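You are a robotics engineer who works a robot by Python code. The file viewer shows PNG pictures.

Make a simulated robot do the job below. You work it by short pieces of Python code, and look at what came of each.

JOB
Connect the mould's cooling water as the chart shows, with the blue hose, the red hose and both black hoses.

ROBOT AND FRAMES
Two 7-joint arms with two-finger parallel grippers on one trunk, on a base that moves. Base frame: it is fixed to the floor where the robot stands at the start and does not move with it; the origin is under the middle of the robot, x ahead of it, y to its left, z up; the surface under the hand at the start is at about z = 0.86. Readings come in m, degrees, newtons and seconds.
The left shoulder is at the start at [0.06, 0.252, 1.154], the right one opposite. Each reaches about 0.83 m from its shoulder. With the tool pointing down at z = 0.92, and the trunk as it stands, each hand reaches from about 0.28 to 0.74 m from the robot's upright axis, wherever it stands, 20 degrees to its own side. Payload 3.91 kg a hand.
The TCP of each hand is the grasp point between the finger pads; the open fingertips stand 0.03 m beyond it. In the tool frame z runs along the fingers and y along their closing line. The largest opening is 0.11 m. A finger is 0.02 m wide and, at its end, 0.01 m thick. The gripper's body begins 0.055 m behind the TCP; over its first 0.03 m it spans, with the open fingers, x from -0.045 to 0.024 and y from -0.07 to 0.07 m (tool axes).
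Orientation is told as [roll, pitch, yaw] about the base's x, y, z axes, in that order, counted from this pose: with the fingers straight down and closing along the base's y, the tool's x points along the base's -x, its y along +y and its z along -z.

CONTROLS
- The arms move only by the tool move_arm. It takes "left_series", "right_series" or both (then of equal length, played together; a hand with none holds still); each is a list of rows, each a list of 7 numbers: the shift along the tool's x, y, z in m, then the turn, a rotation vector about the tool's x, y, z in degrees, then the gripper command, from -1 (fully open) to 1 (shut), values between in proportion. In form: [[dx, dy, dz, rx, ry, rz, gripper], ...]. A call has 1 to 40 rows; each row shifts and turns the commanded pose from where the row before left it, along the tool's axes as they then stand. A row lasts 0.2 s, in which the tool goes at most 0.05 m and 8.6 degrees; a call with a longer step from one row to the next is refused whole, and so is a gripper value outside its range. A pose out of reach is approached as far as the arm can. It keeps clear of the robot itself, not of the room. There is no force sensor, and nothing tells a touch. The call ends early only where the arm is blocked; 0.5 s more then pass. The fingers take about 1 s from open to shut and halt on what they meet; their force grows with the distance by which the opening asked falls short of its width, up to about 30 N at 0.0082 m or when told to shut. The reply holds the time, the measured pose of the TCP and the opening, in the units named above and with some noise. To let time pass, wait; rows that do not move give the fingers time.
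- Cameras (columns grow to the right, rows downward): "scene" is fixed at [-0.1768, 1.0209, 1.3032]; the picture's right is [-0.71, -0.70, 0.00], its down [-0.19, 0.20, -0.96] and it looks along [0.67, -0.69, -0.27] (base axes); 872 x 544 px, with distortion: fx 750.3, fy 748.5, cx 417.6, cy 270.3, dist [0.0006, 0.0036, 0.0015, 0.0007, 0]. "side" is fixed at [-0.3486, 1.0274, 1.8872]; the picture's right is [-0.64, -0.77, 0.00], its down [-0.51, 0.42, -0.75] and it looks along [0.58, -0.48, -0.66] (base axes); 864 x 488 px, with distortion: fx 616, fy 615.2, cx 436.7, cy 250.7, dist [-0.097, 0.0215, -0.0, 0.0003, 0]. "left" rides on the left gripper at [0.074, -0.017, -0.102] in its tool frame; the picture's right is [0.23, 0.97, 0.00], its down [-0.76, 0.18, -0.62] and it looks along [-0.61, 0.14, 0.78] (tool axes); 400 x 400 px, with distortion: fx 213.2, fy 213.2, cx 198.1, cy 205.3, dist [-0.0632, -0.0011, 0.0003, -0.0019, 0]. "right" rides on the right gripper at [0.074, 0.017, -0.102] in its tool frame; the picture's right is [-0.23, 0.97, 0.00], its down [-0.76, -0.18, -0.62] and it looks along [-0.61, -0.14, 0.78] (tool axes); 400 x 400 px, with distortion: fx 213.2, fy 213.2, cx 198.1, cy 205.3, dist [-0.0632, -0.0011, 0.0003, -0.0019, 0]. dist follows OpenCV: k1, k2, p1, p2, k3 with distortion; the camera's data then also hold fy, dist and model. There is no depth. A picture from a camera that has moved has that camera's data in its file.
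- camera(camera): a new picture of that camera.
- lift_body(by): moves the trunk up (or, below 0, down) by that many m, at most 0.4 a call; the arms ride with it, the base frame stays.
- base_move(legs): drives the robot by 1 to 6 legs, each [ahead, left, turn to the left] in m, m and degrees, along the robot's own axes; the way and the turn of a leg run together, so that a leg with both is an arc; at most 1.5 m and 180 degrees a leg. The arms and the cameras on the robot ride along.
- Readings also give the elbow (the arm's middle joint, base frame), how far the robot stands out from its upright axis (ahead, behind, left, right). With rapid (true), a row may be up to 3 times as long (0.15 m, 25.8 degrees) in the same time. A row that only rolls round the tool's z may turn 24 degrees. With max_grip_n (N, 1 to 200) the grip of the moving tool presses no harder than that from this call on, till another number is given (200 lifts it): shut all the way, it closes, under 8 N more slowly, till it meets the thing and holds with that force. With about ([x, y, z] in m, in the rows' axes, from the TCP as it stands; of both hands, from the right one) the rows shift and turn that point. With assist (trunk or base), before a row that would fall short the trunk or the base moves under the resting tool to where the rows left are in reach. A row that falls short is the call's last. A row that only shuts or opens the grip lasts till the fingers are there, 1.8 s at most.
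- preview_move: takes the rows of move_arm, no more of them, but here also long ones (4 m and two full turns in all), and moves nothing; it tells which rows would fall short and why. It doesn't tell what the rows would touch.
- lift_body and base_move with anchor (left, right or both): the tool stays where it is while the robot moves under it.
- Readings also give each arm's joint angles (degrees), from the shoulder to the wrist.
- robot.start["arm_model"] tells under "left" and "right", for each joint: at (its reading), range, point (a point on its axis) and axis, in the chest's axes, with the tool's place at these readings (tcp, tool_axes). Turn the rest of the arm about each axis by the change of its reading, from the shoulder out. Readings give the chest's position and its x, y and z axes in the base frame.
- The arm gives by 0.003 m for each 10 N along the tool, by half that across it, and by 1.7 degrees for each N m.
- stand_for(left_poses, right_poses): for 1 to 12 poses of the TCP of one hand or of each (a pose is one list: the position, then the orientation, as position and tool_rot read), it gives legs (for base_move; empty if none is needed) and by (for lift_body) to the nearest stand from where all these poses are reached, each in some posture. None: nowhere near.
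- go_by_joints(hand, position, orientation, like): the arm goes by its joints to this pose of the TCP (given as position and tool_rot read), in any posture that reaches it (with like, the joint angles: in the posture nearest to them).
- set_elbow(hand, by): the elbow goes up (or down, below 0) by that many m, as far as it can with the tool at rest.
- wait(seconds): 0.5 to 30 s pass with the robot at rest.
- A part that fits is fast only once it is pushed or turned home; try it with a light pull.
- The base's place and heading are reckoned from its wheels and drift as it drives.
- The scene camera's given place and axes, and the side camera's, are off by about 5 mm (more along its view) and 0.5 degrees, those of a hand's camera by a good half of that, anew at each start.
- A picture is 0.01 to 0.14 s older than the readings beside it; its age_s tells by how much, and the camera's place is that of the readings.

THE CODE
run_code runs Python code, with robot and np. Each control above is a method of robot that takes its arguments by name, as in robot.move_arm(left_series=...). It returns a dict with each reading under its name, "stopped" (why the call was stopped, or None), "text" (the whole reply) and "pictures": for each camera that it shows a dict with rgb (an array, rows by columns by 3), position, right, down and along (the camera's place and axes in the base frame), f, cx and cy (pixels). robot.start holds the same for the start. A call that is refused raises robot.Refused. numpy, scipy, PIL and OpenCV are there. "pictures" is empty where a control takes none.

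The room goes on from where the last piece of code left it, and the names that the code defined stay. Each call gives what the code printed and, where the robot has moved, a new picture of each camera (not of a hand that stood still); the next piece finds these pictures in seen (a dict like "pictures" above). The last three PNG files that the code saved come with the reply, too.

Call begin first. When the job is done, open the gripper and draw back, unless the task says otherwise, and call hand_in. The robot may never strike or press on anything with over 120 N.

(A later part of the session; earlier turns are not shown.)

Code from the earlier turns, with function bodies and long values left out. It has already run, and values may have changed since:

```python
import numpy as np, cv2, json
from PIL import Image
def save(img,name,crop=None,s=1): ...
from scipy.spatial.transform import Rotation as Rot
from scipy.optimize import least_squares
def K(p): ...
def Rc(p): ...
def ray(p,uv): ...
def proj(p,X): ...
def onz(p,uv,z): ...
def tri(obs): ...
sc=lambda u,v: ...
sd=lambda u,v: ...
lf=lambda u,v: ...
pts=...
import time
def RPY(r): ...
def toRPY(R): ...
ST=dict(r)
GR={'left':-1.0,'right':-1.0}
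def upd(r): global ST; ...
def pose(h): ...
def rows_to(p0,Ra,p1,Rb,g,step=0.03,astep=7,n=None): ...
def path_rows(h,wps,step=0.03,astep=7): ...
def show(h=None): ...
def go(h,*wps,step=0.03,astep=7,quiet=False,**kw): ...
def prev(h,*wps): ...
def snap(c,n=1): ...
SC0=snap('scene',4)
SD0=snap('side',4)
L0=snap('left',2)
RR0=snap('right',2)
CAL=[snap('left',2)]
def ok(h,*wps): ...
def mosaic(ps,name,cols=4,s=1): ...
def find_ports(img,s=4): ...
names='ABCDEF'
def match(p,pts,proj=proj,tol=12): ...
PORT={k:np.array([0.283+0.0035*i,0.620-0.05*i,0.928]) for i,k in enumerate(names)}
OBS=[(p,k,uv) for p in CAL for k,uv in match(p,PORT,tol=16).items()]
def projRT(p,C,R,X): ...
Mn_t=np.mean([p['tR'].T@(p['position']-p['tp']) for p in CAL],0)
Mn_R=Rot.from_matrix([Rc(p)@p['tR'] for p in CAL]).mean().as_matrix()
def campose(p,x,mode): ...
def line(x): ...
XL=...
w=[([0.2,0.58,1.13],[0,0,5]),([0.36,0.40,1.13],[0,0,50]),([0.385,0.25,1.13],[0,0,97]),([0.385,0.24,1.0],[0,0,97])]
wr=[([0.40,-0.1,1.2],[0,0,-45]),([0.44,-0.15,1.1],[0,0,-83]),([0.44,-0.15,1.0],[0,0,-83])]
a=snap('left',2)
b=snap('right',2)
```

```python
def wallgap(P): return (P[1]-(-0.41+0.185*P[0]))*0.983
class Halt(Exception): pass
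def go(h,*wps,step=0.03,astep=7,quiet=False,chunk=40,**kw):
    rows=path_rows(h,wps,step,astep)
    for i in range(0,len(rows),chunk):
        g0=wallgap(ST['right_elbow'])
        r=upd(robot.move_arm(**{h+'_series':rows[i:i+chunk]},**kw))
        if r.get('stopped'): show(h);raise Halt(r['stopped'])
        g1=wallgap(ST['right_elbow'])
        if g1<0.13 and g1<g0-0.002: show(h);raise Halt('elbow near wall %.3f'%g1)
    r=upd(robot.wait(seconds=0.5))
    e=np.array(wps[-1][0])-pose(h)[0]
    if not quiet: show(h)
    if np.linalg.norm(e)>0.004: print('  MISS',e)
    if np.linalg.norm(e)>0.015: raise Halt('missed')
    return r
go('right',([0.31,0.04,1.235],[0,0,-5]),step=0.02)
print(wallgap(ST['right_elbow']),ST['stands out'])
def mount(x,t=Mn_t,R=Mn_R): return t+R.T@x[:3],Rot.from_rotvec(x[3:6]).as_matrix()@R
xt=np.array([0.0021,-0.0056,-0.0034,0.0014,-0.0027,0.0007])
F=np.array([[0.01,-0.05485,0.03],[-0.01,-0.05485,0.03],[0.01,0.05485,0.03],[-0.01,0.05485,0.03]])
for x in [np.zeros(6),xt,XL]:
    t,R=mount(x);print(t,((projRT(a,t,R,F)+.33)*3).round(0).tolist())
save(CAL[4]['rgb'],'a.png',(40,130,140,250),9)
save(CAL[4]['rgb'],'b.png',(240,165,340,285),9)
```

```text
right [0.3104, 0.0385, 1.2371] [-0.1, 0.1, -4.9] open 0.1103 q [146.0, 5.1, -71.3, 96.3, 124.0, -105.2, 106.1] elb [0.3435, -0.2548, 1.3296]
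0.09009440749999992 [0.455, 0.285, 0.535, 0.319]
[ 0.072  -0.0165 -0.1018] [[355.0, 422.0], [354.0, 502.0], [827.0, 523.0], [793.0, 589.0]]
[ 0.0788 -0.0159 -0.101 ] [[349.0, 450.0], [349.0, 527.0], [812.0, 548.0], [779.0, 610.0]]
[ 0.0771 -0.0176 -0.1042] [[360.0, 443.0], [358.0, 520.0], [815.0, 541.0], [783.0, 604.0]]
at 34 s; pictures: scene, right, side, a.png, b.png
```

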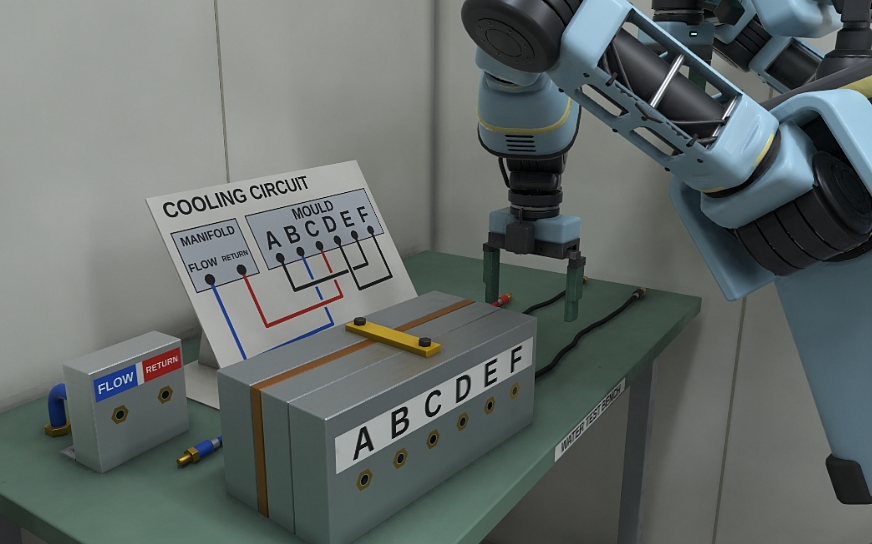

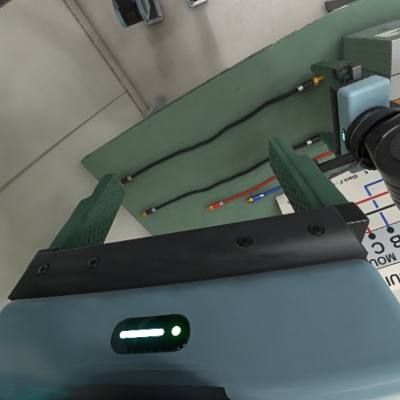

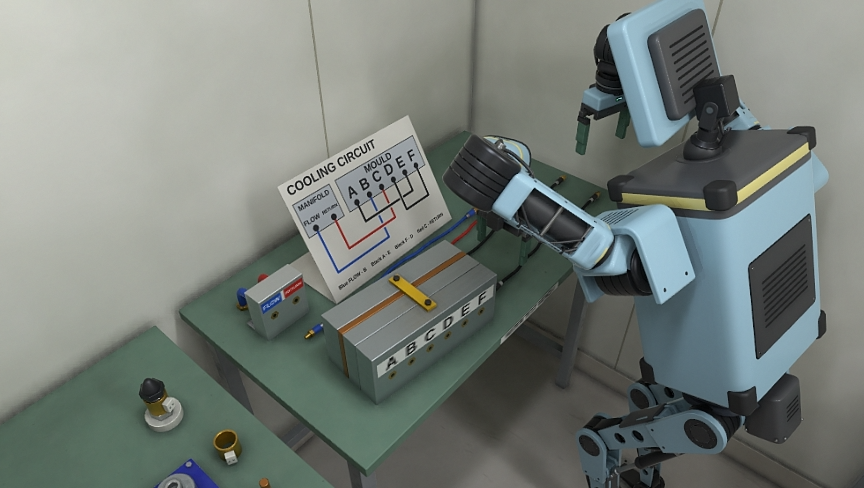

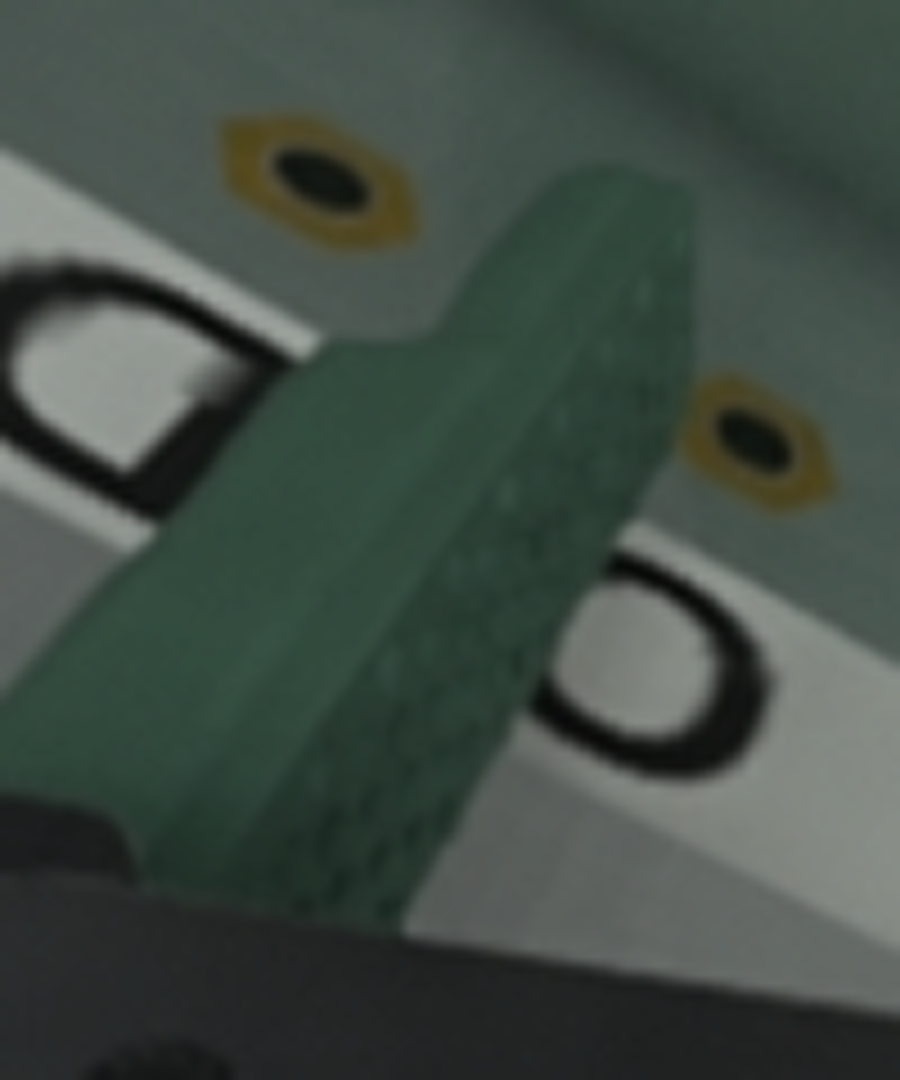

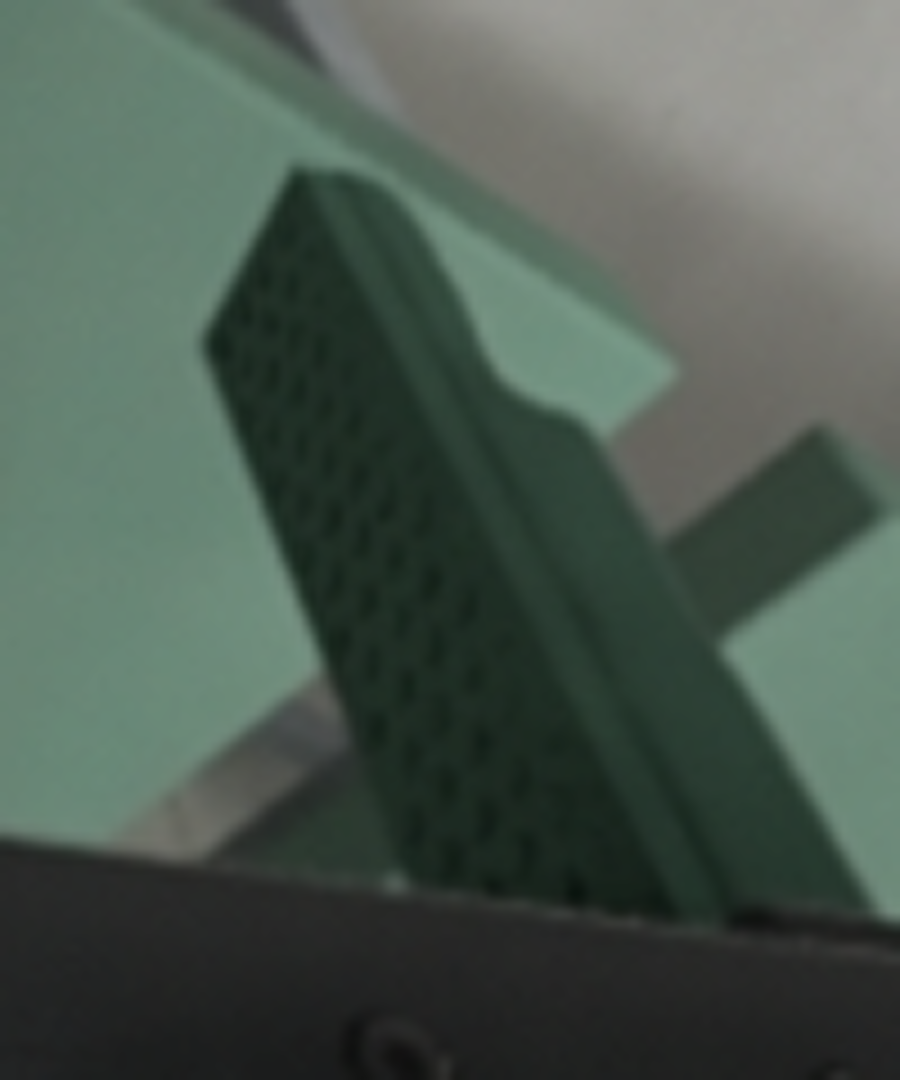

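```python
FL=np.array([[116.8,150.1],[116.6,174.5],[272.6,182.6],[261.8,202.6]])
def f(x):
    Pn=line(x[6:]);t,R=mount(x[:6])
    return np.concatenate([(projRT(p,*campose(p,x,'tcp'),Pn[k])-uv)*0.6 for p,k,uv in OBS]+[(projRT(a,t,R,F)-FL).ravel(),x[:3]/0.004*0.5,x[3:6]/0.006*0.5])
s=least_squares(f,np.r_[np.zeros(6),0.283,0.62,0.928,0.07,0.05]);print(s.x,s.fun[-14:-6],np.sqrt(np.mean(s.fun[:-14]**2))/0.6)
MT={'left':mount(s.x[:6])};print(MT);PORT=line(s.x[6:]);YAWM=np.degrees(s.x[9]);print(PORT,YAWM)
def fix(p):
    q=dict(p);t,R=MT[p['cam']];q['position']=p['tp']+p['tR']@t;q['right'],q['down'],q['along']=R@p['tR'].T;return q
def zoom(p,c,w,name,s=None,marks=None):
    h=w if np.isscalar(w) else w[1];w=w if np.isscalar(w) else w[0]
    s=s or int(1000/(2*max(w,h)));x0,y0=int(round(c[0]))-w,int(round(c[1]))-h
    im=cv2.copyMakeBorder(p['rgb'],300,300,300,300,cv2.BORDER_CONSTANT)[y0+300:y0+300+2*h,x0+300:x0+300+2*w]
    im=(255*(im/255.)**0.7).astype(np.uint8)
    im=cv2.resize(im,None,fx=s,fy=s,interpolation=cv2.INTER_CUBIC)
    for x in range((x0//10+1)*10,x0+2*w,10):
        X=int((x-x0+.5)*s);cv2.line(im,(X,0),(X,10),(255,255,0),1);cv2.putText(im,str(x),(X-12,24),0,0.4,(255,255,0),1)
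    for y in range((y0//10+1)*10,y0+2*h,10):
        Y=int((y-y0+.5)*s);cv2.line(im,(0,Y),(10,Y),(255,255,0),1);cv2.putText(im,str(y),(12,Y+4),0,0.4,(255,255,0),1)
    if marks is not None:
        for m in np.atleast_2d(marks): cv2.drawMarker(im,(int((m[0]-x0+.5)*s),int((m[1]-y0+.5)*s)),(255,0,255),cv2.MARKER_CROSS,9,1)
    if name: Image.fromarray(im).save(name);print(name,'origin',x0-.5,y0-.5,'scale',s)
    return im
i1=zoom(b,(112,195),(30,30),None,10);i2=zoom(b,(275,160),(30,30),None,10);Image.fromarray(np.hstack([i1,i2])).save('a.png')
zoom(a,(198,150),(25,35),'b.png',14)
```

```text
[ 0.001  -0.0053 -0.0026 -0.0008 -0.003  -0.0014  0.2875  0.6186  0.9184  0.0721  0.0499] [ 0.2673 -0.4489  0.3372  0.9497 -0.6338 -0.6438 -0.8421  0.4499] 0.5010391706158012
{'left': (array([ 0.0779, -0.0168, -0.1006]), array([[ 0.2288,  0.9735, -0.0031],
       [-0.7618,  0.1771, -0.6232],
       [-0.6061,  0.145 ,  0.7821]]))}
{'A': array([0.2875, 0.6186, 0.9184]), 'B': array([0.2911, 0.5689, 0.9184]), 'C': array([0.2947, 0.5191, 0.9184]), 'D': array([0.2983, 0.4694, 0.9184]), 'E': array([0.3019, 0.4196, 0.9184]), 'F': array([0.3055, 0.3699, 0.9184])} 4.129171639719274
b.png origin 172.5 114.5 scale 14
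at 34 s; pictures: a.png, b.png
```

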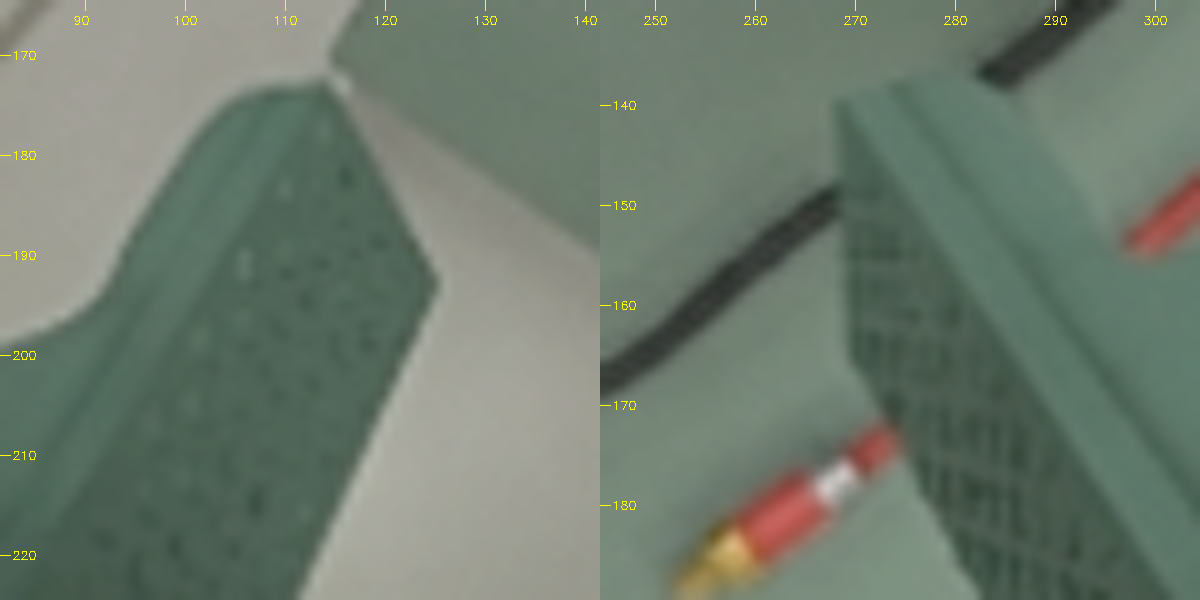

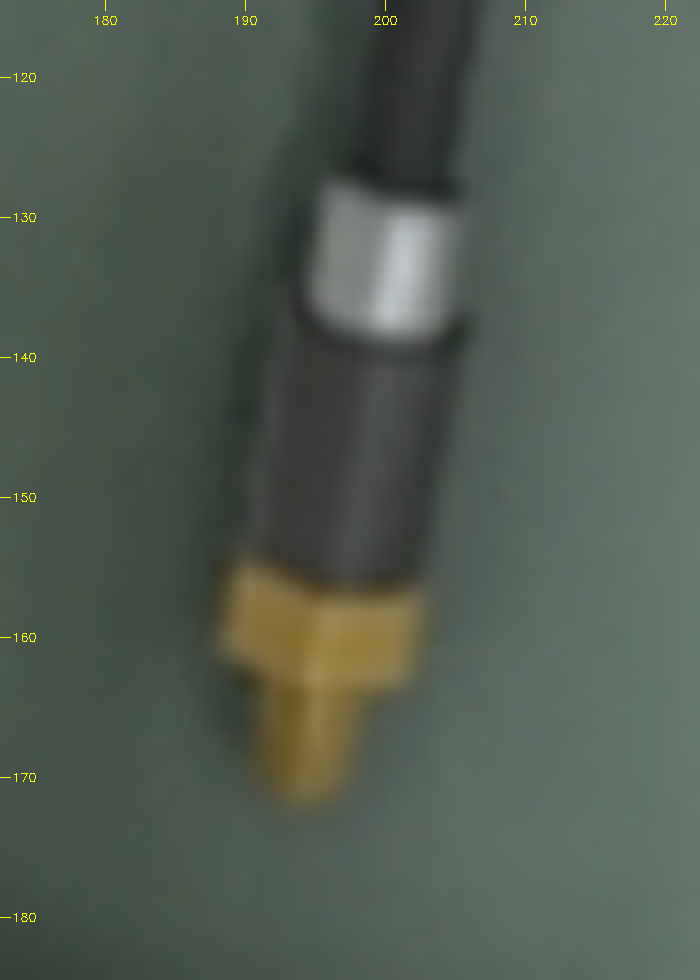

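```python
FR=np.array([[114.5,172.3],[125.6,193],[268,139.3],[269.3,165.5]]);F2=F*np.array([1,0.1103/0.1097,1])
rs=[RR0,b];Rn_t=np.mean([p['tR'].T@(p['position']-p['tp']) for p in rs],0);Rn_R=Rot.from_matrix([Rc(p)@p['tR'] for p in rs]).mean().as_matrix()
def f(x):
    t,R=mount(x,Rn_t,Rn_R);return np.r_[(projRT(b,t,R,F2)-FR).ravel(),x[:3]/0.004*0.5,x[3:]/0.006*0.5]
s=least_squares(f,np.zeros(6));print(s.x,s.fun[:8]);MT['right']=mount(s.x,Rn_t,Rn_R);print(Rn_t,MT['right'])
A=fix(a)
for k,uv in dict(tip=(194,171),colF=(194.8,162),colB=(196,155),slB=(199.3,137),ferB=(200.8,127.5)).items(): print(k,onz(A,uv,0.868))
for uv in [(675,610),(355,537)]: print('mould foot',onz(A,lf(*uv),0.86))
print(tri([(A,(194,171)),(fix(L0),lf(355,190))]))
print(tri([(A,(200,132.5)),(fix(L0),lf(280,190)),(fix(b),lf(994,45))]))
print(tri([(A,lf(247,321)),(fix(L0),lf(306,373)),(fix(b),lf(1072,232))]))
```

```text
[ 0.0043  0.0021 -0.0018  0.0017 -0.0018  0.0028] [-0.1615 -0.395   0.301   0.5947  0.1586 -0.142  -0.2397  0.0189]
[ 0.0731  0.0179 -0.1029] (array([ 0.0716,  0.022 , -0.1056]), array([[-0.2245,  0.9745,  0.001 ],
       [-0.7608, -0.1746, -0.625 ],
       [-0.6089, -0.1411,  0.7806]]))
tip [0.3692 0.2867 0.868 ]
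colF [0.3724 0.2749 0.868 ]
colB [0.3741 0.2659 0.868 ]
slB [0.3781 0.2443 0.868 ]
ferB [0.3802 0.2339 0.868 ]
mould foot [0.3096 0.3247 0.86  ]
mould foot [0.4573 0.3355 0.86  ]
(array([0.3699, 0.2878, 0.8667]), [0.001, 0.001])
(array([0.3786, 0.2388, 0.8696]), [0.0007, 0.0018, 0.0024])
(array([0.5032, 0.254 , 0.8692]), [0.0007, 0.0023, 0.0017])
at 34 s; pictures: none, as the robot has not moved
```

```python
LL=fix(L0)
scP=dict(A=(364.11,479.36),B=(400.08,458.06),C=(432.76,438.77),D=(462.32,421.24),E=(489.52,405.32),F=(514.22,390.64))
sdP={k:sd(*pts[k][1]) for k in names}
T={'mFL':((652,560),(457,782),(1009,229)),'mFR':((1074,353),(829,524),(360,94)),'mBL':((436,461),(304,648),(892,488)),'mBR':((868,301),(676,420),(369,409)),'bluetip':((356,645),(254,713),(806,502)),'bolt1':((720,360),(529,533),(654,408)),'bolt2':((850,402),(624,607),(694,225)),
'RET':((330.1,509.4),(228,600),(766,587)),'FLOW':((239.8,548.9),(164,645),None),'barFL':((853,423),(626,625),(720,203)),'barFR':((881,409),(649,607),(675,194)),'chartBL':(None,(347,610),(671,520)),'chartBR':(None,(694,356),(208,505)),'chartTL':((291,117),(173,260),None),'chartTR':((712,40),None,None),'manTL':((179,470),(116,611),None),'manTR':((361,397),(246,520),None),'tFL':(None,((367-220)*3+1,(470-100)*3+1),(1095,90))}
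T.pop('chartTR')
keys=list(T)
X0=[]
for k in keys:
    ob=[(p,fn(*uv)) for p,fn,uv in zip([SC0,SD0,LL],[sc,sd,lf],T[k]) if uv];X0.append(tri(ob)[0])
def adj(p,x):
    q=dict(p);q['position']=np.array(p['position'])+x[:3];q['right'],q['down'],q['along']=Rot.from_rotvec(x[3:6]).as_matrix()@Rc(p);return q
nM=np.array([np.cos(np.radians(YAWM)),np.sin(np.radians(YAWM)),0])
def f(x):
    c1,c2=adj(SC0,x[:6]),adj(SD0,x[6:12]);X=x[12:].reshape(-1,3);r=[]
    for k in names: r+=[(proj(c1,PORT[k])-scP[k])*2,proj(c2,PORT[k])-sdP[k]]
    for k,Xk in zip(keys,X):
        for p,fn,uv in zip([c1,c2,LL],[sc,sd,lf],T[k]):
            if uv: r.append(proj(p,Xk)-fn(*uv))
    d=dict(zip(keys,X))
    r.append([(d['bluetip'][2]-0.868)/0.002,(d['tFL'][2]-0.86)/0.002,(d['mFL']-PORT['A'])@nM/0.001,(d['mFR']-PORT['A'])@nM/0.001,(d['RET'][2]-d['FLOW'][2])/0.0005])
    r.append((proj(c1,[0.4486,-0.21,0.868])-sc(1289,299))*0)
    r+=[x[:3]/0.01,x[3:6]/0.01,x[6:9]/0.01,x[9:12]/0.01]
    return np.concatenate(r)
s=least_squares(f,np.r_[np.zeros(12),np.ravel(X0)]);print(s.x[:12],np.sqrt(np.mean(s.fun**2)))
W=dict(zip(keys,s.x[12:].reshape(-1,3)));XS={'scene':s.x[:6],'side':s.x[6:12]}
for k in W: print(k,W[k],'depth behind face %.4f'%((W[k]-PORT['A'])@nM))
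_fix=fix
def fix(p): return adj(p,XS[p['cam']]) if p['cam'] in XS else _fix(p)
```

```text
[-0.0039 -0.0022 -0.0031  0.0067  0.0052 -0.0004  0.0072 -0.0026 -0.006  -0.0049 -0.0001  0.0002] 0.40835250850025623
mFL [0.2856 0.6617 0.9966] depth behind face 0.0012
mFR [0.3094 0.3275 0.9987] depth behind face 0.0008
mBL [0.4421 0.6733 0.9974] depth behind face 0.1581
mBR [0.4671 0.3372 0.9977] depth behind face 0.1589
bluetip [0.523  0.6856 0.8671] depth behind face 0.2397
bolt1 [0.4244 0.5027 1.0106] depth behind face 0.1282
bolt2 [0.3289 0.496  1.0099] depth behind face 0.0325
RET [0.5882 0.6618 0.9181] depth behind face 0.3030
FLOW [0.5775 0.7204 0.9181] depth behind face 0.2965
barFL [0.317  0.5058 1.0051] depth behind face 0.0213
barFR [0.3189 0.4831 1.0057] depth behind face 0.0215
chartBL [0.5731 0.5745 0.8626] depth behind face 0.2817
chartBR [0.6616 0.1488 0.847 ] depth behind face 0.3393
chartTL [0.7181 0.5998 1.1236] depth behind face 0.4281
manTL [0.5714 0.749  0.9763] depth behind face 0.2926
manTR [0.5922 0.6342 0.9791] depth behind face 0.3050
tFL [0.1847 0.7576 0.8578] depth behind face -0.0926
at 34 s; pictures: none, as the robot has not moved
```

```python
TILT=-20;DG=0.026
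def gval(w): return float(np.clip(1-2*w/0.11,-1,1))
def grip(h,g,**kw):
    GR[h]=g;r=upd(robot.move_arm(**{h+'_series':[[0,0,0,0,0,0,g]]},**kw));upd(robot.wait(seconds=0.5));print(h,'opening',ST[h+'_opening'])
def gp(G,yaw,tilt=TILT,roll=0,d=DG):
    R=Rot.from_euler('z',yaw,degrees=True).as_matrix()@Rot.from_euler('x',roll,degrees=True).as_matrix()@RPY([0,tilt,0])
    return np.array(G,float)-d*R[:,2],R
G=np.array([0.3763,0.2537,0.8678])
w=[gp(G+[0,0,0.08],101.8),gp(G+[0,0,0.03],101.8)]
prev('left',*w,gp(G,101.8))
if ok('left',*w,gp(G,101.8)):
    grip('left',gval(0.04));go('left',*w,step=0.02)
    a=fix(snap('left',3));zoom(a,proj(a,G),(45,50),'a.png',10,marks=proj(a,[G,[0.3692,0.2867,0.868]]))
```

```text
left hand would fall short: row 2, 3, 4 (row 2: joint 2, 7 at its end (1 is at the shoulder); short by 0.005 m and 3.0 degrees; another posture of the arm reaches the last pose; with assist the robot looks for a place from which the rows are in reach)
at 34 s; pictures: scene, side
```

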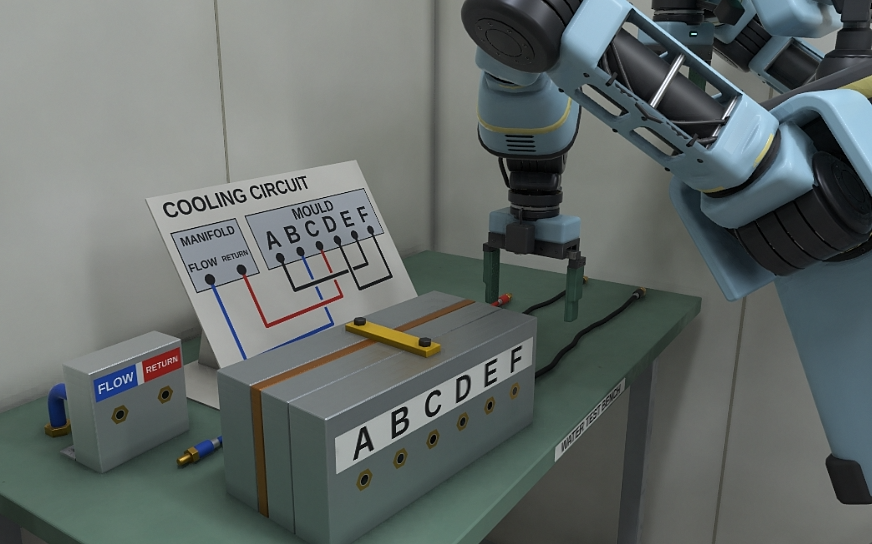

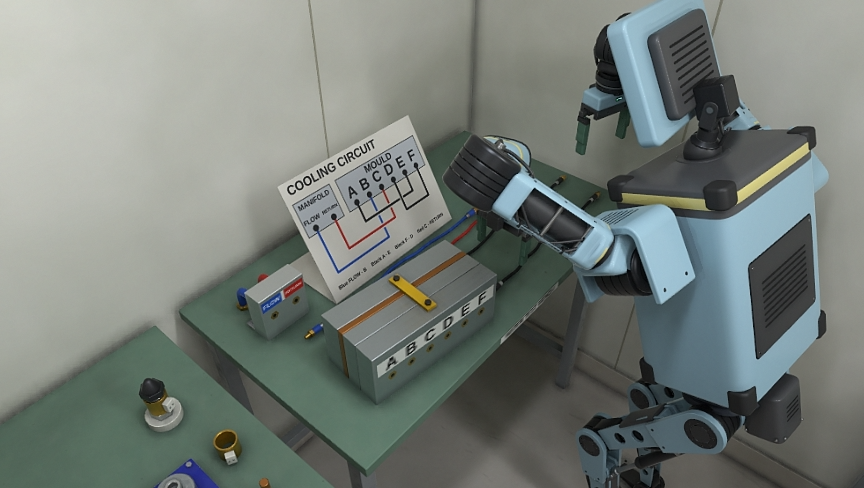

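```python
AM=robot.start['arm_model']
def chest(): return np.array(ST['chest position']),np.array(ST['chest axes']).T
print(chest())
def rod(a,t):
    a=np.array(a)/np.linalg.norm(a);Kx=np.array([[0,-a[2],a[1]],[a[2],0,-a[0]],[-a[1],a[0],0]]);return np.eye(3)+np.sin(t)*Kx+(1-np.cos(t))*Kx@Kx
def fk(h,q,ch=None):
    m=AM[h];cp,cR=ch or chest();R=cR.copy();t=cp.copy();P=[];Ax=[]
    for i in range(7):
        p=np.array(m['point'][i]);P.append(R@p+t);Ax.append(R@np.array(m['axis'][i]))
        Ri=rod(m['axis'][i],np.radians(q[i]-m['at'][i]));t=t+R@(p-Ri@p);R=R@Ri
    return R@np.array(m['tcp'])+t,R@np.array(m['tool_axes']).T,np.array(P),np.array(Ax)
for h in GR:
    p,R,P,_=fk(h,ST[h+'_joint angles']);print(p,toRPY(R),P[3],ST[h+'_position'],ST[h+'_elbow'])
def chest_at(x,y,hd,dz=0):
    cp,cR=chest();bx,by,bh=ST['robot x, y, heading']
    Rz=Rot.from_euler('z',hd-bh,degrees=True).as_matrix()
    return Rz@(cp-[bx,by,0])+[x,y,dz],Rz@cR
def ik(h,p,R,q0,ch=None,elb=None,it=60):
    q=np.array(q0,float)
    for i in range(it):
        pp,RR,P,Ax=fk(h,q,ch);e=np.r_[p-pp,Rot.from_matrix(R@RR.T).as_rotvec()*0.3]
        if np.linalg.norm(e)<1e-4: break
        J=np.vstack([np.cross(Ax,pp-P).T,Ax.T*0.3])
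        dq=J.T@np.linalg.solve(J@J.T+1e-4*np.eye(6),e);dq*=min(1,0.3/np.abs(dq).max());q+=np.degrees(dq)
    return q,np.linalg.norm(e)
def sweep(h,p,R,ch=None,q0=None):
    rg=np.array(AM[h]['range']);q,e=ik(h,p,R,q0 if q0 is not None else ST[h+'_joint angles'],ch)
    if e>1e-3: return []
    out=[]
    for sg in (1,-1):
        qq=q.copy();nprev=None;L=[]
        for k in range(22):
            pp,RR,P,Ax=fk(h,qq,ch);L.append((qq.copy(),P[3],np.minimum(qq-rg[:,0],rg[:,1]-qq)))
            J=np.vstack([np.cross(Ax,pp-P).T,Ax.T]);n=np.linalg.svd(J)[2][-1]
            if nprev is None: n=n*sg*np.sign(n[0])
            elif n@nprev<0: n=-n
            nprev=n;qq,e=ik(h,p,R,qq+n*12,ch)
        out=L[::-1]+out if sg==-1 else L[1:]
    return out
def best(h,p,R,ch=None,q0=None,lab='',all_=False):
    L=[l for l in sweep(h,p,R,ch,q0) if l[2].min()>0]
    if not L: print(lab,h,'none');return
    if all_:
        for l in L: print(l[0].round(0),l[1].round(3),l[2].min().round(0))
    b=max(L,key=lambda l:l[2].min());print(lab,h,b[0].round(0),'elb',b[1].round(2),'margin',b[2].min().round(0),'j',b[2].argmin()+1,'elbz %.2f..%.2f'%(min(l[1][2] for l in L),max(l[1][2] for l in L)))
    return b[0]
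best('left',*gp(G,101.8),all_=True)
for B in [(-0.15,0,0),(-0.15,0.15,0),(-0.1,0.15,10),(-0.15,0.25,10),(-0.1,0.3,10)]:
    ch=chest_at(*B);print(B)
    best('left',*gp(G,101.8),ch,lab=' pickL')
    best('right',*gp([0.445,-0.18,0.868],-78),ch,lab=' pickR')
    best('left',*gp(PORT['A']-0.04*nM,4),ch,[80,100,-60,110,100,-70,0],lab=' A')
    best('right',*gp(PORT['E']-0.04*nM,4),ch,[80,30,-60,90,100,-70,60],lab=' E')
```

```text
(array([0.042 , 0.0004, 1.1602]), array([[ 0.9039,  0.    ,  0.4278],
       [ 0.    ,  1.    ,  0.    ],
       [-0.4278,  0.    ,  0.9039]]))
[0.3841 0.2382 0.9975] [ 0.0086 -0.4522 96.918 ] [0.2383 0.4573 1.3465] [0.384, 0.2377, 0.9972] [0.2391, 0.4565, 1.348]
[0.3111 0.0384 1.2367] [-0.0562 -0.0265 -5.079 ] [ 0.3425 -0.2529  1.3303] [0.3104, 0.0385, 1.2371] [0.3435, -0.2548, 1.3296]
 left none
(-0.15, 0, 0)
 pickL left [-66. 146.  77.  90.  82. -96. 159.] elb [0.2  0.41 1.14] margin 0.0 j 1 elbz 1.14..1.14
 pickR right [ 122.   17. -117.   75.   89.  -82.  136.] elb [ 0.24 -0.32  1.18] margin 30.0 j 3 elbz 0.95..1.25
 A left [ 68. 105. -59. 103.  96. -53.   5.] elb [-0.12  0.58  1.21] margin 41.0 j 4 elbz 1.07..1.35
 E right none
(-0.15, 0.15, 0)
 pickL left none
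 pickR right [ 121.   37. -114.   81.   81.  -81.  124.] elb [ 0.19 -0.28  1.17] margin 33.0 j 3 elbz 0.93..1.25
 A left [ 42. 106. -32. 128.  79. -53.  41.] elb [-0.09  0.73  1.23] margin 16.0 j 4 elbz 1.10..1.39
 E right none
(-0.1, 0.15, 10)
 pickL left none
 pickR right [ 125.   61. -116.  106.   75.  -85.  135.] elb [ 0.23 -0.33  1.17] margin 30.0 j 6 elbz 1.03..1.23
 A left [ 33.  78.  -7. 129.  70. -81.  34.] elb [-0.1   0.74  1.09] margin 15.0 j 4 elbz 0.92..1.16
 E right [108. -21. -89.  79.  63. -98. 105.] elb [0.27 0.11 1.11] margin 2.0 j 2 elbz 1.06..1.17
(-0.15, 0.25, 10)
 pickL left none
 pickR right [ 122.   65. -113.   89.   74.  -81.  115.] elb [ 0.17 -0.24  1.16] margin 34.0 j 6 elbz 0.91..1.21
 A left [ 75.  63. -49. 130.  63. -91.  51.] elb [-0.05  0.82  1.06] margin 14.0 j 4 elbz 0.95..1.26
 E right [113.  -2. -93.  99.  68. -93. 107.] elb [0.27 0.11 1.14] margin 21.0 j 2 elbz 1.02..1.34
(-0.1, 0.3, 10)
 pickL left none
 pickR right [ 123.   77. -113.   98.   70.  -81.  112.] elb [ 0.16 -0.23  1.15] margin 34.0 j 6 elbz 0.90..1.19
 A left [ 81.  63. -59. 142.  62. -93.  65.] elb [0.01 0.87 1.07] margin 2.0 j 4 elbz 0.97..1.26
 E right [ 125.    1. -102.  115.   76.  -85.  122.] elb [0.32 0.15 1.2 ] margin 24.0 j 2 elbz 1.06..1.38
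at 34 s; pictures: none, as the robot has not moved
```

```python
def flip(q): 
    q=np.array(q,float);q[4]-=180*np.sign(q[4]);q[5]*=-1;q[6]-=180*np.sign(q[6]);return q
qf=flip([0,120,30,110,100,-70,150]);qi=np.array([75,63,-49,130,-117,91,-129.])
nF=np.array([np.cos(np.radians(10.3)),np.sin(np.radians(10.3)),0])
for B in [(0,0,0),(-0.1,0.15,0),(-0.1,0.25,0),(-0.2,0.25,0),(-0.2,0.35,0),(-0.15,0.3,10),(-0.22,0.35,5),(0,0.35,0)]:
    ch=chest_at(*B);print(B)
    best('left',*gp(G,101.8),ch,qf,lab=' pickL')
    best('left',*gp([0.5,0.27,0.868],100),ch,qf,lab=' pickL2')
    best('right',*gp([0.445,-0.18,0.868],-78),ch,lab=' pickR')
    best('left',*gp(PORT['A']-0.04*nM,4),ch,qi,lab=' A')
    best('left',*gp(PORT['D']-0.04*nM,4),ch,qi,lab=' D')
    best('right',*gp(PORT['E']-0.04*nM,4),ch,[113,-2,-93,99,68,-93,107],lab=' E')
    best('left',*gp(W['FLOW']-0.02*nF,10),ch,qi,lab=' FLOW')
```

```text
(0, 0, 0)
 pickL left [-54. 138.  62. 125. -95.  89.   3.] elb [0.32 0.46 1.18] margin 9.0 j 2 elbz 1.16..1.24
 pickL2 left [-63. 142.  73.  98. -97.  93. -19.] elb [0.34 0.44 1.15] margin 3.0 j 1 elbz 1.15..1.20
 pickR right [ 111.   33. -100.  113.   75.  -99.  160.] elb [ 0.36 -0.4   1.13] margin 12.0 j 7 elbz 1.07..1.31
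 A left none
 D left none
 E right none
 FLOW left none
(-0.1, 0.15, 0)
 pickL left none
 pickL2 left none
 pickR right [ 123.   44. -115.   95.   78.  -83.  132.] elb [ 0.22 -0.31  1.18] margin 32.0 j 3 elbz 0.91..1.26
 A left [  21.  135.  -36.  135. -103.   18. -126.] elb [-0.    0.65  1.37] margin 9.0 j 4 elbz 1.04..1.40
 D left none
 E right none
 FLOW left none
(-0.1, 0.25, 0)
 pickL left none
 pickL2 left none
 pickR right [ 122.   55. -113.   92.   75.  -81.  118.] elb [ 0.18 -0.26  1.16] margin 34.0 j 6 elbz 0.91..1.24
 A left none
 D left none
 E right [ 106.  -15.  -89.   97.   62. -100.  105.] elb [0.27 0.11 1.1 ] margin 8.0 j 2 elbz 1.04..1.29
 FLOW left [ 125.   52. -113.   68.  -88.   60. -152.] elb [0.18 0.75 1.18] margin 20.0 j 7 elbz 1.01..1.24
(-0.2, 0.25, 0)
 pickL left none
 pickL2 left none
 pickR right [ 117.   38. -110.   60.   81.  -78.  103.] elb [ 0.14 -0.18  1.15] margin 37.0 j 3 elbz 0.98..1.21
 A left [  70.   75.  -46.  128. -114.   85. -128.] elb [-0.05  0.82  1.09] margin 16.0 j 4 elbz 0.94..1.21
 D left [  92.   51.  -70.  129. -120.   96. -104.] elb [0.08 0.75 1.07] margin 15.0 j 4 elbz 0.97..1.30
 E right [107. -13. -87.  81.  62. -93.  88.] elb [0.18 0.1  1.11] margin 10.0 j 2 elbz 0.98..1.27
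 FLOW left none
(-0.2, 0.35, 0)
 pickL left none
 pickL2 left none
 pickR right [ 114.   42. -107.   47.   81.  -75.   87.] elb [ 0.13 -0.1   1.14] margin 40.0 j 3 elbz 1.01..1.18
 A left [  83.   59.  -59.  132. -119.   95. -112.] elb [0.03 0.88 1.06] margin 12.0 j 4 elbz 0.96..1.27
 D left [ 109.   34.  -89.  123. -116.   92.  -88.] elb [0.15 0.77 1.12] margin 21.0 j 4 elbz 1.00..1.35
 E right [ 120.    4. -100.  101.   72.  -82.   96.] elb [0.19 0.11 1.17] margin 27.0 j 2 elbz 0.99..1.35
 FLOW left [ 114.   23.  -98.   30.  -89.   66. -162.] elb [0.18 0.71 1.14] margin 10.0 j 7 elbz 1.09..1.17
(-0.15, 0.3, 10)
 pickL left none
 pickL2 left none
 pickR right [ 121.   69. -112.   85.   74.  -79.  108.] elb [ 0.15 -0.21  1.15] margin 35.0 j 3 elbz 0.92..1.20
 A left [  71.   51.  -45.  132. -123.  102. -125.] elb [-0.01  0.83  1.01] margin 12.0 j 4 elbz 0.96..1.28
 D left [ 102.   32.  -83.  128. -119.   96.  -94.] elb [0.12 0.76 1.09] margin 16.0 j 4 elbz 1.00..1.38
 E right [120.   5. -99. 109.  72. -87. 112.] elb [0.28 0.12 1.17] margin 28.0 j 6 elbz 1.04..1.37
 FLOW left [ 114.   15.  -98.   25.  -86.   66. -169.] elb [0.18 0.67 1.14] margin 3.0 j 7 elbz 1.11..1.16
(-0.22, 0.35, 5)
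 pickL left none
 pickL2 left none
 pickR right [ 114.   47. -107.   47.   81.  -74.   86.] elb [ 0.13 -0.1   1.14] margin 40.0 j 3 elbz 1.01..1.18
 A left [  93.   51.  -69.  123. -118.   92. -114.] elb [0.01 0.87 1.07] margin 21.0 j 4 elbz 0.95..1.30
 D left [ 117.   27.  -97.  115. -112.   83.  -91.] elb [0.11 0.76 1.16] margin 29.0 j 4 elbz 0.98..1.37
 E right [ 120.   10. -100.  103.   72.  -82.   96.] elb [0.2  0.11 1.17] margin 33.0 j 2 elbz 0.99..1.36
 FLOW left none
(0, 0.35, 0)
 pickL left none
 pickL2 left none
 pickR right [ 123.   79. -113.  107.   68.  -81.  110.] elb [ 0.15 -0.22  1.15] margin 34.0 j 6 elbz 0.97..1.18
 A left none
 D left none
 E right [119.  -8. -97. 128.  73. -95. 132.] elb [0.39 0.18 1.17] margin 15.0 j 2 elbz 1.09..1.37
 FLOW left [ 113.   63.  -93.  105. -108.   74. -125.] elb [0.24 0.89 1.14] margin 39.0 j 4 elbz 0.93..1.26
at 34 s; pictures: none, as the robot has not moved
```

```python
def wrap(q): return (np.array(q)+180)%360-180
def allsol(h,p,R,ch=None):
    rg=np.array(AM[h]['range']);q,e=None,1
    for q0 in ([100,40,-80,100,70,-80,80],[20,120,20,100,100,-80,50],[60,60,-40,80,-100,80,-80]):
        L=sweep2(h,p,R,ch,q0)
        if L: break
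    out={}
    for q,el in L:
        for sb in (0,1):
            for wb in (0,1):
                qq=q.copy()
                if sb: qq[0]+=180;qq[1]=180-qq[1];qq[2]+=180
                if wb: qq[4]+=180;qq[5]*=-1;qq[6]+=180
                qq=wrap(qq);m=np.minimum(qq-rg[:,0],rg[:,1]-qq)
                if m.min()>0: out.setdefault(('lo' if qq[1]<90 else 'hi','+' if qq[5]>0 else '-'),[]).append((qq,el,m))
    return out
def sweep2(h,p,R,ch,q0):
    q,e=ik(h,p,R,q0,ch)
    if e>1e-3 or not (0<wrap(q[3])<180): return []
    L=[];nprev=None
    for k in range(90):
        pp,RR,P,Ax=fk(h,q,ch);L.append((q.copy(),P[3]))
        J=np.vstack([np.cross(Ax,pp-P).T,Ax.T]);n=np.linalg.svd(J)[2][-1]
        if nprev is not None and n@nprev<0: n=-n
        nprev=n;q,e=ik(h,p,R,q+n*12,ch,it=6)
    return L
def rep(lab,h,p,R,ch=None):
    o=allsol(h,p,R,ch)
    if not o: print(lab,h,'none')
    for k,L in o.items():
        b=max(L,key=lambda l:l[2].min());e=np.linalg.norm(fk(h,b[0],ch)[0]-p)
        print(lab,h,k,b[0].round(0),'elb',b[1].round(2),'m %.0f j%d'%(b[2].min(),b[2].argmin()+1),'err %.3f'%e if e>0.002 else '')
t0=time.time()
for B in [(0,0,0),(-0.1,0.1,0),(-0.1,0.25,0),(-0.2,0.35,0)]:
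    ch=chest_at(*B);print(B)
    rep(' pickL','left',*gp(G,101.8),ch)
    rep(' pickL2','left',*gp([0.5,0.27,0.868],100),ch)
    rep(' pickL','right',*gp(G,101.8),ch)
    rep(' A','left',*gp(PORT['A']-0.04*nM,4),ch)
print(time.time()-t0)
```

```text
(0, 0, 0)
 pickL left ('lo', '+') [ 119.   44. -110.  125.  -97.   94.    3.] elb [0.32 0.47 1.16] m 19 j4 
 pickL left ('hi', '+') [-54. 138.  62. 125. -94.  89.   3.] elb [0.32 0.46 1.19] m 9 j2 
 pickL2 left ('lo', '-') [ 108.   39.  -94.   98.   76. -101.  159.] elb [0.33 0.44 1.12] m 13 j7 
 pickL2 left ('lo', '+') [ 126.   35. -118.   98.  -91.   86.  -19.] elb [0.34 0.43 1.19] m 29 j3 
 pickL2 left ('hi', '-') [-60. 143.  70.  98.  84. -91. 161.] elb [0.34 0.44 1.16] m 4 j2 
 pickL2 left ('hi', '+') [-60. 143.  70.  98. -96.  91. -19.] elb [0.34 0.44 1.16] m 4 j2 
 pickL right ('lo', '-') [103. -16. -91.  73.  82. -69. -12.] elb [ 0.36 -0.13  1.08] m 7 j2 
 pickL right ('lo', '+') [  93.  -17.  -80.   73. -111.   80.  165.] elb [ 0.35 -0.12  1.04] m 6 j2 
 A left ('hi', '-') [103. 128. -91. 119.  93. -57.  -5.] elb [-0.12  0.54  1.19] m 19 j2 
 A left ('lo', '-') [-40.  49.  76. 119.  81. -82.  -7.] elb [-0.12  0.52  1.06] m 25 j4 
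 A left ('hi', '+') [ 49. 133. -72. 119. -49.  22. 152.] elb [-0.02  0.52  1.35] m 14 j2 
 A left ('lo', '+') [144.  21. 105. 119.  93.  69.  44.] elb [0.33 0.4  1.29] m 25 j4 
(-0.1, 0.1, 0)
 pickL left ('lo', '+') [ 126.   19. -118.   96.  -84.   85.   -5.] elb [0.28 0.44 1.2 ] m 29 j3 
 pickL left ('lo', '-') [ 142.    6. -141.   96.  116.  -64.  169.] elb [0.27 0.37 1.28] m 3 j7 
 pickL2 left ('lo', '-') [ 123.    9. -122.   61.  101.  -84.  148.] elb [0.29 0.38 1.18] m 24 j7 
 pickL2 left ('lo', '+') [ 122.   10. -120.   61.  -81.   85.  -31.] elb [0.29 0.39 1.17] m 27 j3 
 pickL right ('lo', '-') [103.  -2. -88.  73.  87. -71. -28.] elb [ 0.29 -0.11  1.08] m 21 j2 
 pickL right ('lo', '+') [ 98.  -2. -81.  73. -99.  76. 151.] elb [ 0.28 -0.11  1.06] m 21 j7 
 A left ('hi', '-') [ 55. 117. -54. 128.  86. -42.  28.] elb [-0.09  0.66  1.27] m 16 j4 
 A left ('hi', '+') [  55.  117.  -54.  128.  -94.   42. -152.] elb [-0.09  0.66  1.27] m 16 j4 
 A left ('lo', '-') [-43.  68.  68. 128.  75. -75.  22.] elb [-0.13  0.67  1.11] m 16 j4 
 A left ('lo', '+') [150.   2. 120. 128.  98.  56.  55.] elb [0.24 0.39 1.33] m 16 j4 
(-0.1, 0.25, 0)
 pickL left ('lo', '+') [ 117.   -3. -107.   75.  -84.   94.   -2.] elb [0.29 0.46 1.15] m 20 j2 
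 pickL left ('lo', '-') [ 138.  -16. -139.   75.  131.  -70.  167.] elb [0.26 0.39 1.25] m 5 j7 
 pickL2 left ('lo', '-') [ 107.  -17.  -90.   24.   72. -100.  141.] elb [0.27 0.38 1.11] m 6 j2 
 pickL2 left ('lo', '+') [ 107.  -17.  -90.   24. -108.  100.  -39.] elb [0.27 0.38 1.11] m 6 j2 
 pickL right ('lo', '-') [107.  23. -93.  96.  92. -67. -31.] elb [ 0.28 -0.1   1.11] m 46 j2 
 pickL right ('lo', '+') [ 124.   19. -115.   96.  -72.   50.  145.] elb [ 0.28 -0.08  1.19] m 27 j7 
 A left none
(-0.2, 0.35, 0)
 pickL left none
 pickL2 left none
 pickL right ('lo', '-') [112.  27. -99.  76. 107. -67. -58.] elb [ 0.17 -0.03  1.13] m 48 j3 
 pickL right ('lo', '+') [112.  27. -99.  76. -73.  67. 122.] elb [ 0.17 -0.03  1.13] m 48 j3 
 A left ('lo', '-') [103.  62. -82. 132.  65. -86.  73.] elb [0.04 0.89 1.12] m 12 j4 
 A left ('lo', '+') [ 103.   62.  -82.  132. -115.   86. -107.] elb [0.04 0.89 1.12] m 12 j4 
 A left ('hi', '-') [-51. 119.  69. 132.  68. -74.  79.] elb [0.04 0.88 1.18] m 12 j4 
 A left ('hi', '+') [ -51.  119.   69.  132. -112.   74. -101.] elb [0.04 0.88 1.18] m 12 j4 
4.0780394077301025
at 34 s; pictures: none, as the robot has not moved
```

```python
for uv in [(850,487),(863,470)]: print(onz(fix(SD0),uv,0))
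go('left',([0.385,0.26,1.13],[0,0,90]),([0.33,0.45,1.18],[0,0,30]),([0.2,0.62,1.2],[0,0,0]))
w=([0.12,0.66,1.2],[0,40,0]);prev('left',w)
if ok('left',w):
    go('left',w);a=fix(snap('left'));save(a['rgb'],'a.png',None,2.5)
    for uv in [(10,10),(200,10),(390,10),(10,200),(390,200)]: print(uv,onz(a,uv,0))
zoom(SD0,(800,430),(64,58),'b.png',7);
```

```text
[-0.4826 -0.6578  0.    ]
[-0.4857 -0.7565  0.    ]
left [0.2012, 0.6209, 1.2012] [-0.2, 0.2, -0.2] open 0.1097 q [73.1, 130.8, -36.4, 99.0, 119.6, -103.3, -15.9] elb [-0.0734, 0.5161, 1.3077]
every row is in reach
left [0.1208, 0.6603, 1.1976] [0.1, 39.8, 0.0] open 0.1097 q [46.7, 139.4, -44.8, 92.6, 114.3, -112.7, -33.2] elb [-0.0054, 0.4857, 1.3837]
(10, 10) [-0.9357 -0.5666  0.    ]
(200, 10) [-1.2263  0.6238  0.    ]
(390, 10) [-1.9704  2.2659  0.    ]
(10, 200) [ 0.2422 -0.2522  0.    ]
(390, 200) [-0.2318  2.337   0.    ]
b.png origin 735.5 371.5 scale 7
at 43 s; pictures: scene, left, side, a.png, b.png
```

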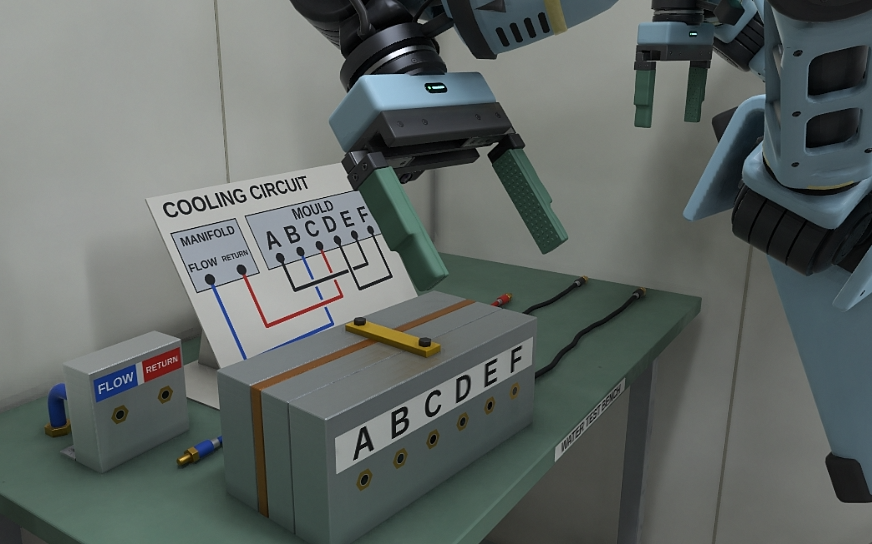

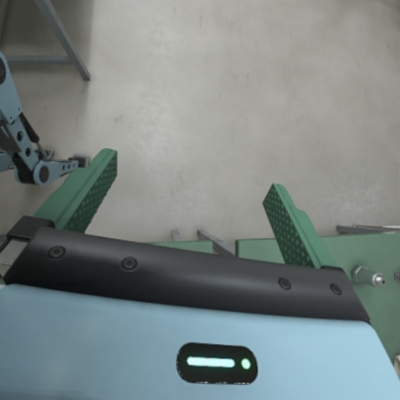

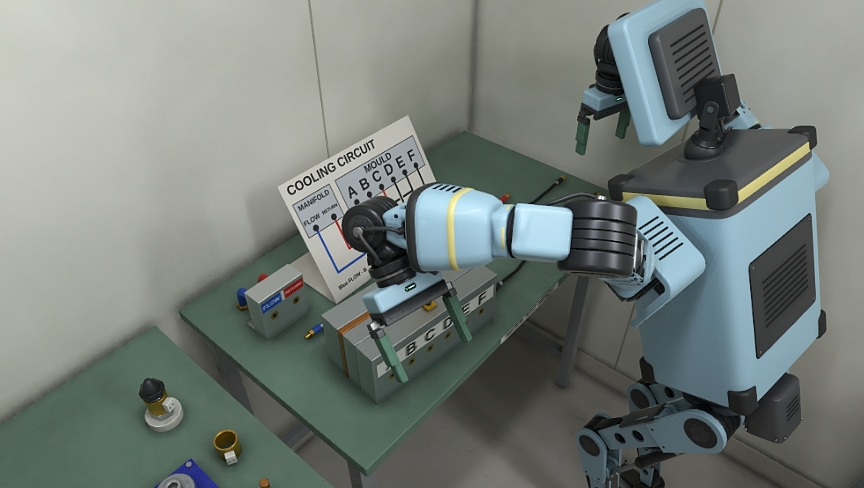

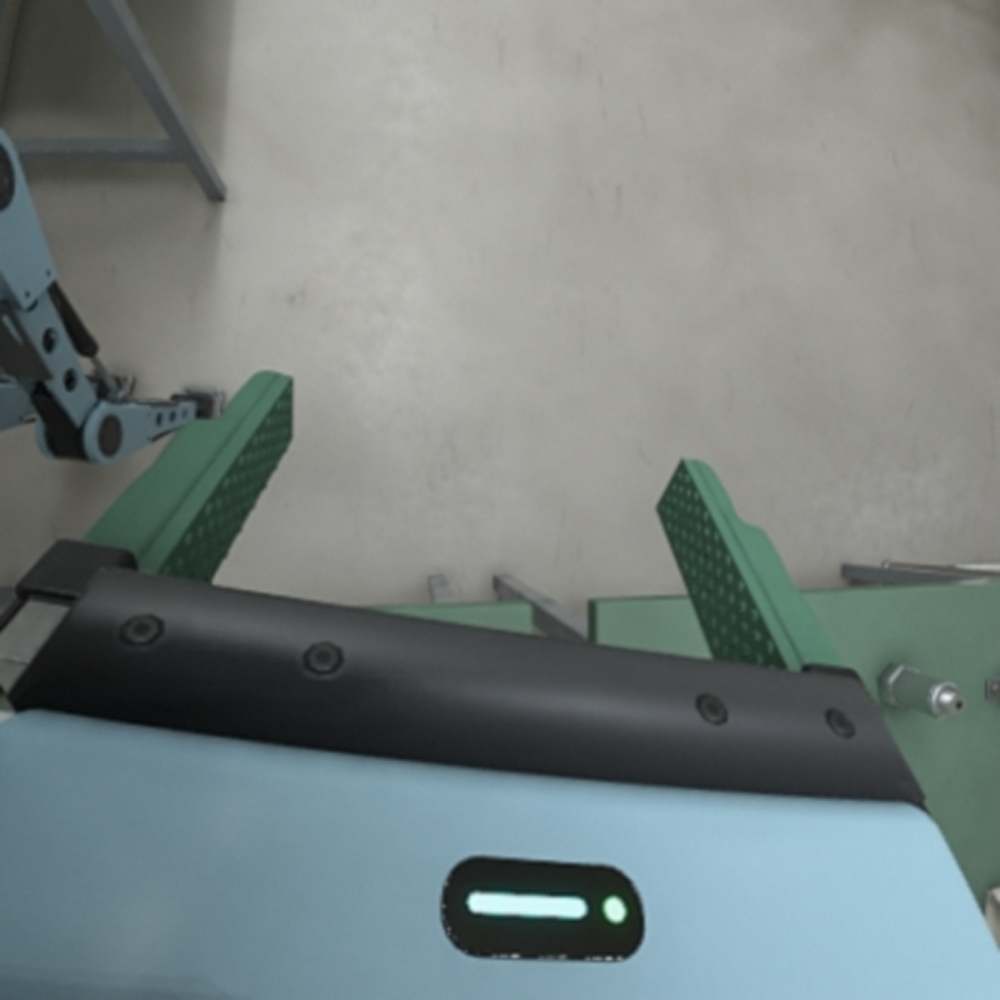

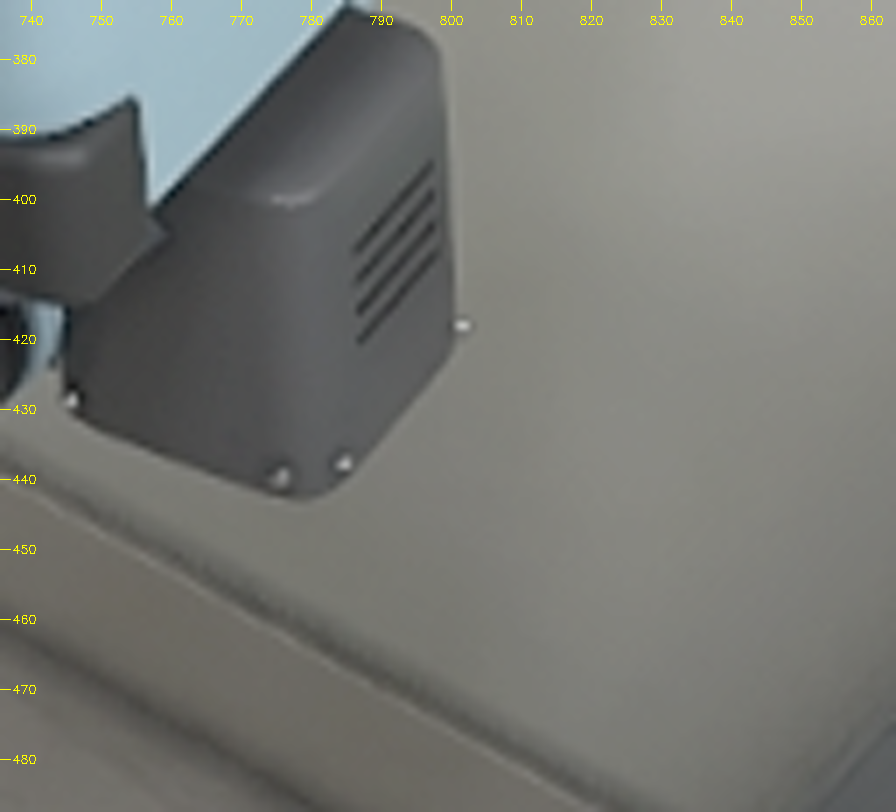

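```python
print('leg foot',onz(a,(87,79),0))
foot=onz(a,(87,79),0)
for z in (0.3,0.6,0.82): print(z,proj(a,foot+[0,0,z]))
print('rail',onz(a,(8,60),0.2),onz(a,(70,60),0.2))
for uv in [(850,487),(863,474)]: print(onz(fix(SD0),uv,0.6),onz(fix(SD0),uv,0.3))
print(ST['stands out'])
```

```text
leg foot [-0.5587  0.0332 -0.    ]
0.3 [65.7642 43.7159]
0.6 [ 33.1313 -11.8806]
0.82 [ 13.5344 -51.3917]
rail [-0.4798 -0.2964  0.2   ] [-0.5395  0.0175  0.2   ]
[-0.4376 -0.1211  0.6   ] [-0.4601 -0.3894  0.3   ]
[-0.4442 -0.1778  0.6   ] [-0.4683 -0.4594  0.3   ]
[0.415, 0.284, 0.73, 0.319]
at 43 s; pictures: none, as the robot has not moved
```

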